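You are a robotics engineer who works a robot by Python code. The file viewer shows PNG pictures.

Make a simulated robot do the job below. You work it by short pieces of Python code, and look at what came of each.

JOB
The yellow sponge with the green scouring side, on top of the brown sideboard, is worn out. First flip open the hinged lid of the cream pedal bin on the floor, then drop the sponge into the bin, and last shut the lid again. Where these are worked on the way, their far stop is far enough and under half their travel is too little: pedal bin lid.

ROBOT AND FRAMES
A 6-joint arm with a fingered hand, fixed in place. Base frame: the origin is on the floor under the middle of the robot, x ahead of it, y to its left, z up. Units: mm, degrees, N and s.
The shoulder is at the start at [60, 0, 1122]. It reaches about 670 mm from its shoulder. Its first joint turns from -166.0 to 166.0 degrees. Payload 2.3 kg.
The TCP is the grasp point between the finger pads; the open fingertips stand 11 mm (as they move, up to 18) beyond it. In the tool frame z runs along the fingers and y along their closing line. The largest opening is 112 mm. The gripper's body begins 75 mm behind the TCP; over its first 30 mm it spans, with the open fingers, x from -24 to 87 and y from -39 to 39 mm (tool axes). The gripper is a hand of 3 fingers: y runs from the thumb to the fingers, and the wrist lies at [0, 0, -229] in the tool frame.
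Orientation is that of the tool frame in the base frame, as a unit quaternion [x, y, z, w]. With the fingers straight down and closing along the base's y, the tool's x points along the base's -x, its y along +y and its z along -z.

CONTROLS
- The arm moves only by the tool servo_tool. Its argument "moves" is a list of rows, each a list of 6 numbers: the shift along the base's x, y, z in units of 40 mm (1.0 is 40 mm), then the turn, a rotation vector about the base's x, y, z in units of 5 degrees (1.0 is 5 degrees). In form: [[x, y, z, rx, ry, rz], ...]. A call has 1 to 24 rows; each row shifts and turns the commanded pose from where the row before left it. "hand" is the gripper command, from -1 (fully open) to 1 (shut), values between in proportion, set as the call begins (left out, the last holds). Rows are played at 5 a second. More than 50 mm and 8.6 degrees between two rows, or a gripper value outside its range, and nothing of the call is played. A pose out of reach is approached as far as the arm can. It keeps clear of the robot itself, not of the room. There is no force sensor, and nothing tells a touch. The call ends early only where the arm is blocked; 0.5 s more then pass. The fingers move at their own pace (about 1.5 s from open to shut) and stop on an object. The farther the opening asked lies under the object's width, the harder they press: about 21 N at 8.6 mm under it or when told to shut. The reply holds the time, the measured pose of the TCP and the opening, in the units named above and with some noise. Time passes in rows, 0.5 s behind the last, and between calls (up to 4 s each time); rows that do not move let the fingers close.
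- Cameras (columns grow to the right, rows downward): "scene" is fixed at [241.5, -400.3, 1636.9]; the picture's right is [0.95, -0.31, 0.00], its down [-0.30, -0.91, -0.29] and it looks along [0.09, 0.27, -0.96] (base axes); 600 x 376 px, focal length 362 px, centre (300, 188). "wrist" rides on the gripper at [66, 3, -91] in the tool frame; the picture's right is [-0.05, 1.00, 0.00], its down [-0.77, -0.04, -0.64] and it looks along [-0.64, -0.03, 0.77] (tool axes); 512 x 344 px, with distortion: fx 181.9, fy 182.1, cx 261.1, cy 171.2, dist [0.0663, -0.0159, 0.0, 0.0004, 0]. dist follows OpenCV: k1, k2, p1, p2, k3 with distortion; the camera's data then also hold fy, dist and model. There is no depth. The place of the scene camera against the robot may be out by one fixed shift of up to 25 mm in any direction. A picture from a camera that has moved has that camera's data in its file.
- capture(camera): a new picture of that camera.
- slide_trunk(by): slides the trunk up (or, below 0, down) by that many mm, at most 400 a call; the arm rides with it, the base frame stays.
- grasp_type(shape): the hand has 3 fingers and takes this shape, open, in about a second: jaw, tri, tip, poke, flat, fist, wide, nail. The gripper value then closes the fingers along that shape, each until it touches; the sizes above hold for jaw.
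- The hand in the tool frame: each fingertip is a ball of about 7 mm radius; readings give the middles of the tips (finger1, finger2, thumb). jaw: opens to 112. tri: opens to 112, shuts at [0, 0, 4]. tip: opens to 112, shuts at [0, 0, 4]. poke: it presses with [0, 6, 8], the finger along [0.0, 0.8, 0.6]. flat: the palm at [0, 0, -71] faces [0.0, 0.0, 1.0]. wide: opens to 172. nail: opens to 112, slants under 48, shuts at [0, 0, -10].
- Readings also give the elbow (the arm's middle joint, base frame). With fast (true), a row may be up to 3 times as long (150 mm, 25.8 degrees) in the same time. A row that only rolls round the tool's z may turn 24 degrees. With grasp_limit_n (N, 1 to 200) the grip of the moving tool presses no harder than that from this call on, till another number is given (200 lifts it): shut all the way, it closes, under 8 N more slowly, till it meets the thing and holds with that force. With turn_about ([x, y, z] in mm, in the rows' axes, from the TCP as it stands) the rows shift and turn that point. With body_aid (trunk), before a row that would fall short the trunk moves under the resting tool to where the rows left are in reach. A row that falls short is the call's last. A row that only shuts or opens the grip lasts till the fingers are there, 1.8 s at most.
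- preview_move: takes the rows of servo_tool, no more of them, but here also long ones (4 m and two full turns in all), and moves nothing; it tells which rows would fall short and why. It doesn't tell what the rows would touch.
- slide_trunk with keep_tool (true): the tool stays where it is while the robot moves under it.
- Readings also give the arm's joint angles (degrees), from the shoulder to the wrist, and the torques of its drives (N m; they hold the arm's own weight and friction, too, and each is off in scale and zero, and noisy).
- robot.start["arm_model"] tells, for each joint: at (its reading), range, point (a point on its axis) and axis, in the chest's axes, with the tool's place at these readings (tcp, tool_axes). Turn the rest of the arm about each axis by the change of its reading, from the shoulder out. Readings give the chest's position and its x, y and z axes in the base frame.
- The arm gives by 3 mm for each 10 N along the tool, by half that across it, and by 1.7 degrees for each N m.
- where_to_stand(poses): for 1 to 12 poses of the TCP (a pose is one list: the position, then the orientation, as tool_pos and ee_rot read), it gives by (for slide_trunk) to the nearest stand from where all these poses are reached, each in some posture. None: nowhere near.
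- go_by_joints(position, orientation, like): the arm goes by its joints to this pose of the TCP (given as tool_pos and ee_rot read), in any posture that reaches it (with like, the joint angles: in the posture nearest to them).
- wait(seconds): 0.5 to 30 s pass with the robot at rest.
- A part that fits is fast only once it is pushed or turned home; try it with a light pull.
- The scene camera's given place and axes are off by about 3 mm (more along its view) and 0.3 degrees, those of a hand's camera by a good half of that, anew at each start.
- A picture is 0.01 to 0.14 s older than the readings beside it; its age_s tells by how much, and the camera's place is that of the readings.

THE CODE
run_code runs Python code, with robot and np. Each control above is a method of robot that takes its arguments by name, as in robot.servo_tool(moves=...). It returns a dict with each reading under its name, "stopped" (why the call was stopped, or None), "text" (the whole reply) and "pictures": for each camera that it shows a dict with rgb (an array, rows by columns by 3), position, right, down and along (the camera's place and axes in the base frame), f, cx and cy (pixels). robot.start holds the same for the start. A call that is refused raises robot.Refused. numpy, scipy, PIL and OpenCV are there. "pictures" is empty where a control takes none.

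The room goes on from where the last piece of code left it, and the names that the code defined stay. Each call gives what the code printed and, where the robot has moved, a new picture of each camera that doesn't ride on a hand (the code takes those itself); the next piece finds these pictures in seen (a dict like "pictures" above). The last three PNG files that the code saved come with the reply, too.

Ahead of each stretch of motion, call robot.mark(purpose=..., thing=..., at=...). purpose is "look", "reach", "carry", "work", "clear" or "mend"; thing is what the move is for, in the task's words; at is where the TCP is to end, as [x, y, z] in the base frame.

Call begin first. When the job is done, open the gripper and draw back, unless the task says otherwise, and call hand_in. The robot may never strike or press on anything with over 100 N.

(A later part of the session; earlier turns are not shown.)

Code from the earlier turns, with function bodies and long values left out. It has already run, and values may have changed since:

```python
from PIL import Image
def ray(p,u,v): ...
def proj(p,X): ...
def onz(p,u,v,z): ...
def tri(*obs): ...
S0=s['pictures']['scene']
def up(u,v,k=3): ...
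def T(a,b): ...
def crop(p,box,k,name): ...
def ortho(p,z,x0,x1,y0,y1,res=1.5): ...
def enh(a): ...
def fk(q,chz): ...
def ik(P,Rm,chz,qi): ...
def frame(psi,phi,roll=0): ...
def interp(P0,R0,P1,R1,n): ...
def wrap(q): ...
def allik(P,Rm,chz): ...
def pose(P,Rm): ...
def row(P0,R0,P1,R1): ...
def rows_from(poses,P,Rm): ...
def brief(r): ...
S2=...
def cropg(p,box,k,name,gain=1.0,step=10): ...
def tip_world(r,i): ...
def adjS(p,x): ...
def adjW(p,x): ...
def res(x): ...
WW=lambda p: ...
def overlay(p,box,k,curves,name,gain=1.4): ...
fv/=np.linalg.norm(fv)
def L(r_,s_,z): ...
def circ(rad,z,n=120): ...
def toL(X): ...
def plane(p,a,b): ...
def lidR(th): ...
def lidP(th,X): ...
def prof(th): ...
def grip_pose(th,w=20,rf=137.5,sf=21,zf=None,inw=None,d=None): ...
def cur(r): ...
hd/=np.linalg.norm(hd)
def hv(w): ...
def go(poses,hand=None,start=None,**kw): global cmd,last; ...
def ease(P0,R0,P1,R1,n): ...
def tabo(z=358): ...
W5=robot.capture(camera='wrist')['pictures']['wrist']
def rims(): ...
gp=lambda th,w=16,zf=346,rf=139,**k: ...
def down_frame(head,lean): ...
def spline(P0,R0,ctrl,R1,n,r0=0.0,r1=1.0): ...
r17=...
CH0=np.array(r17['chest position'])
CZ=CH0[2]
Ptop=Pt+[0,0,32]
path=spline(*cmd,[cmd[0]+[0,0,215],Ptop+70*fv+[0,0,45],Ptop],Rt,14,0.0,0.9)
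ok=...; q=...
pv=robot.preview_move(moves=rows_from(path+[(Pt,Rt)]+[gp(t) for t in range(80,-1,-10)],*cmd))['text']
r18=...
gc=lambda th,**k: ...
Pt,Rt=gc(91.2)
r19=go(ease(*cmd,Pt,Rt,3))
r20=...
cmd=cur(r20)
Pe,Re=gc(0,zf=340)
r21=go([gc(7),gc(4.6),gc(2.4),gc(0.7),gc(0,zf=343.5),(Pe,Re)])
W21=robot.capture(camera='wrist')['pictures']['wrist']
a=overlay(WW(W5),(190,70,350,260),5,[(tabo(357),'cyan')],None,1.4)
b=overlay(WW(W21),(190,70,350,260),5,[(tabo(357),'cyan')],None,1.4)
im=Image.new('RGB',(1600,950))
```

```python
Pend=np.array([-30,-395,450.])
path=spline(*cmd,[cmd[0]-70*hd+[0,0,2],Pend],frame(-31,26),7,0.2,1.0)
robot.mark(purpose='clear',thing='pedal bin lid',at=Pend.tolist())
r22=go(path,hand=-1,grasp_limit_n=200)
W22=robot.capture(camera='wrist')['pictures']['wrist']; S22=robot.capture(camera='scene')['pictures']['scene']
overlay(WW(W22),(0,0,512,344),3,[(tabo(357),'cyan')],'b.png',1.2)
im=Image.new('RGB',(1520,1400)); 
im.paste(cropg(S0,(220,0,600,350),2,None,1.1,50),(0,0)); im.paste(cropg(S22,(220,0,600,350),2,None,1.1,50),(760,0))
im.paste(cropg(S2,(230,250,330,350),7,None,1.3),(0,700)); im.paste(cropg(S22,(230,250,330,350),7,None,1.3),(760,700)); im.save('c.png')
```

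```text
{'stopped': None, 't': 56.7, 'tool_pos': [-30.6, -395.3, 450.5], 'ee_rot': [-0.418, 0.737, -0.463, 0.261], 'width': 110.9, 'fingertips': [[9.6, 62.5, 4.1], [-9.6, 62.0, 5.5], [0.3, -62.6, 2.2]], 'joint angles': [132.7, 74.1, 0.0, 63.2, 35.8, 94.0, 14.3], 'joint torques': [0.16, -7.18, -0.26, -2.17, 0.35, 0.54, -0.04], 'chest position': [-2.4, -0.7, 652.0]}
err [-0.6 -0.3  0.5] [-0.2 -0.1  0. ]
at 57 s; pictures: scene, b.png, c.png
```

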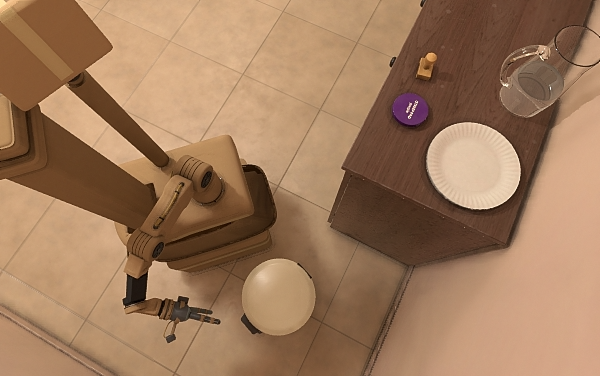

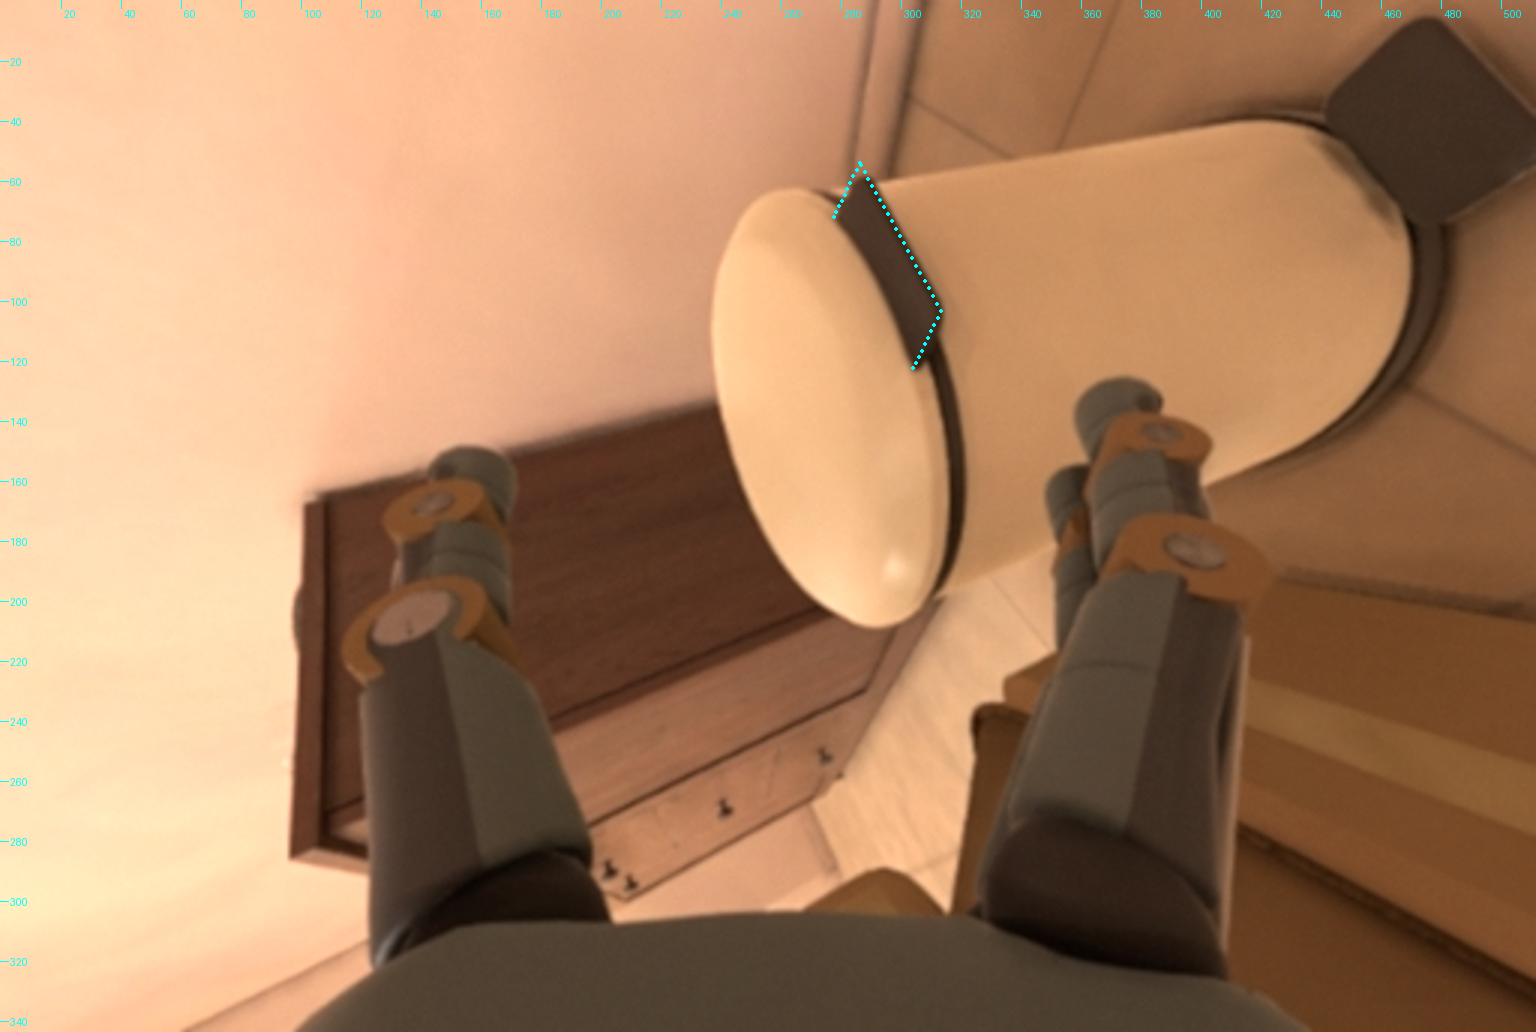

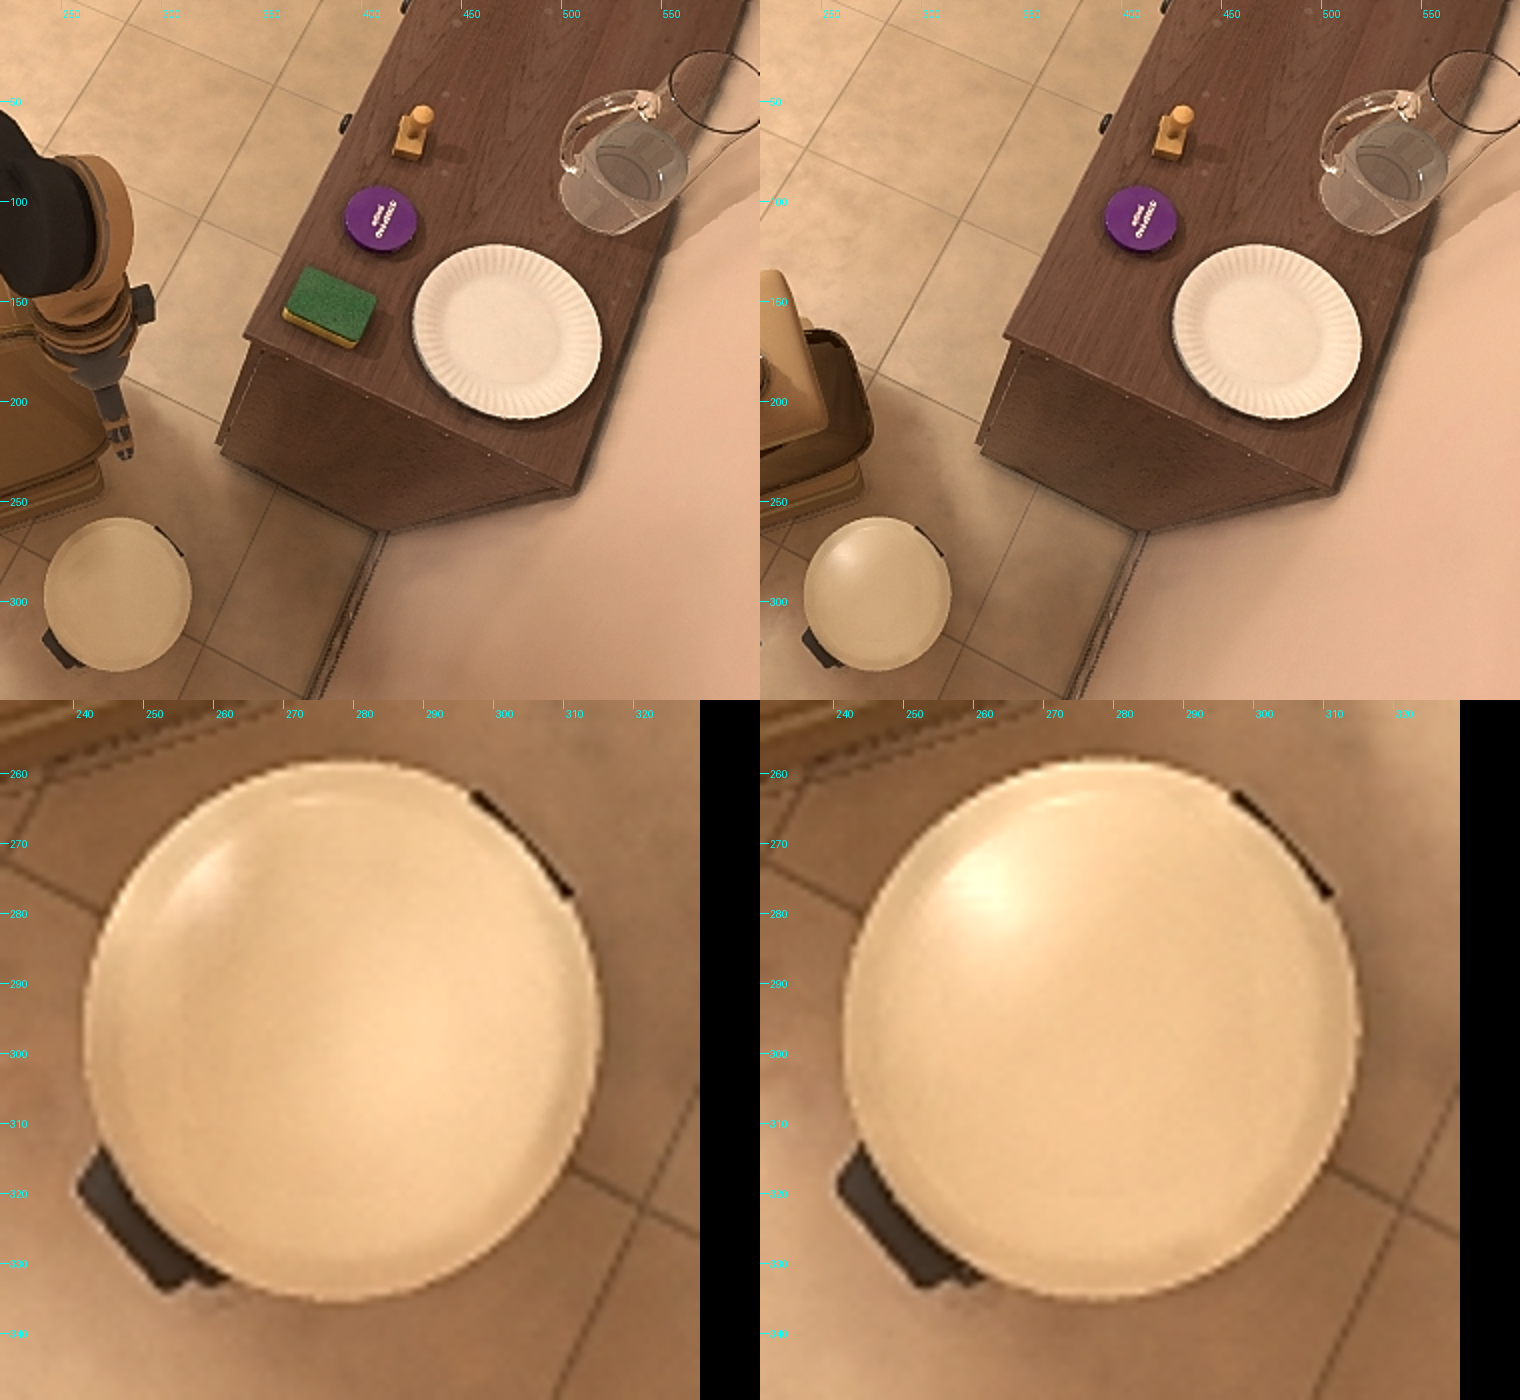

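Request:
hand_in()

```text
Handed in.
```

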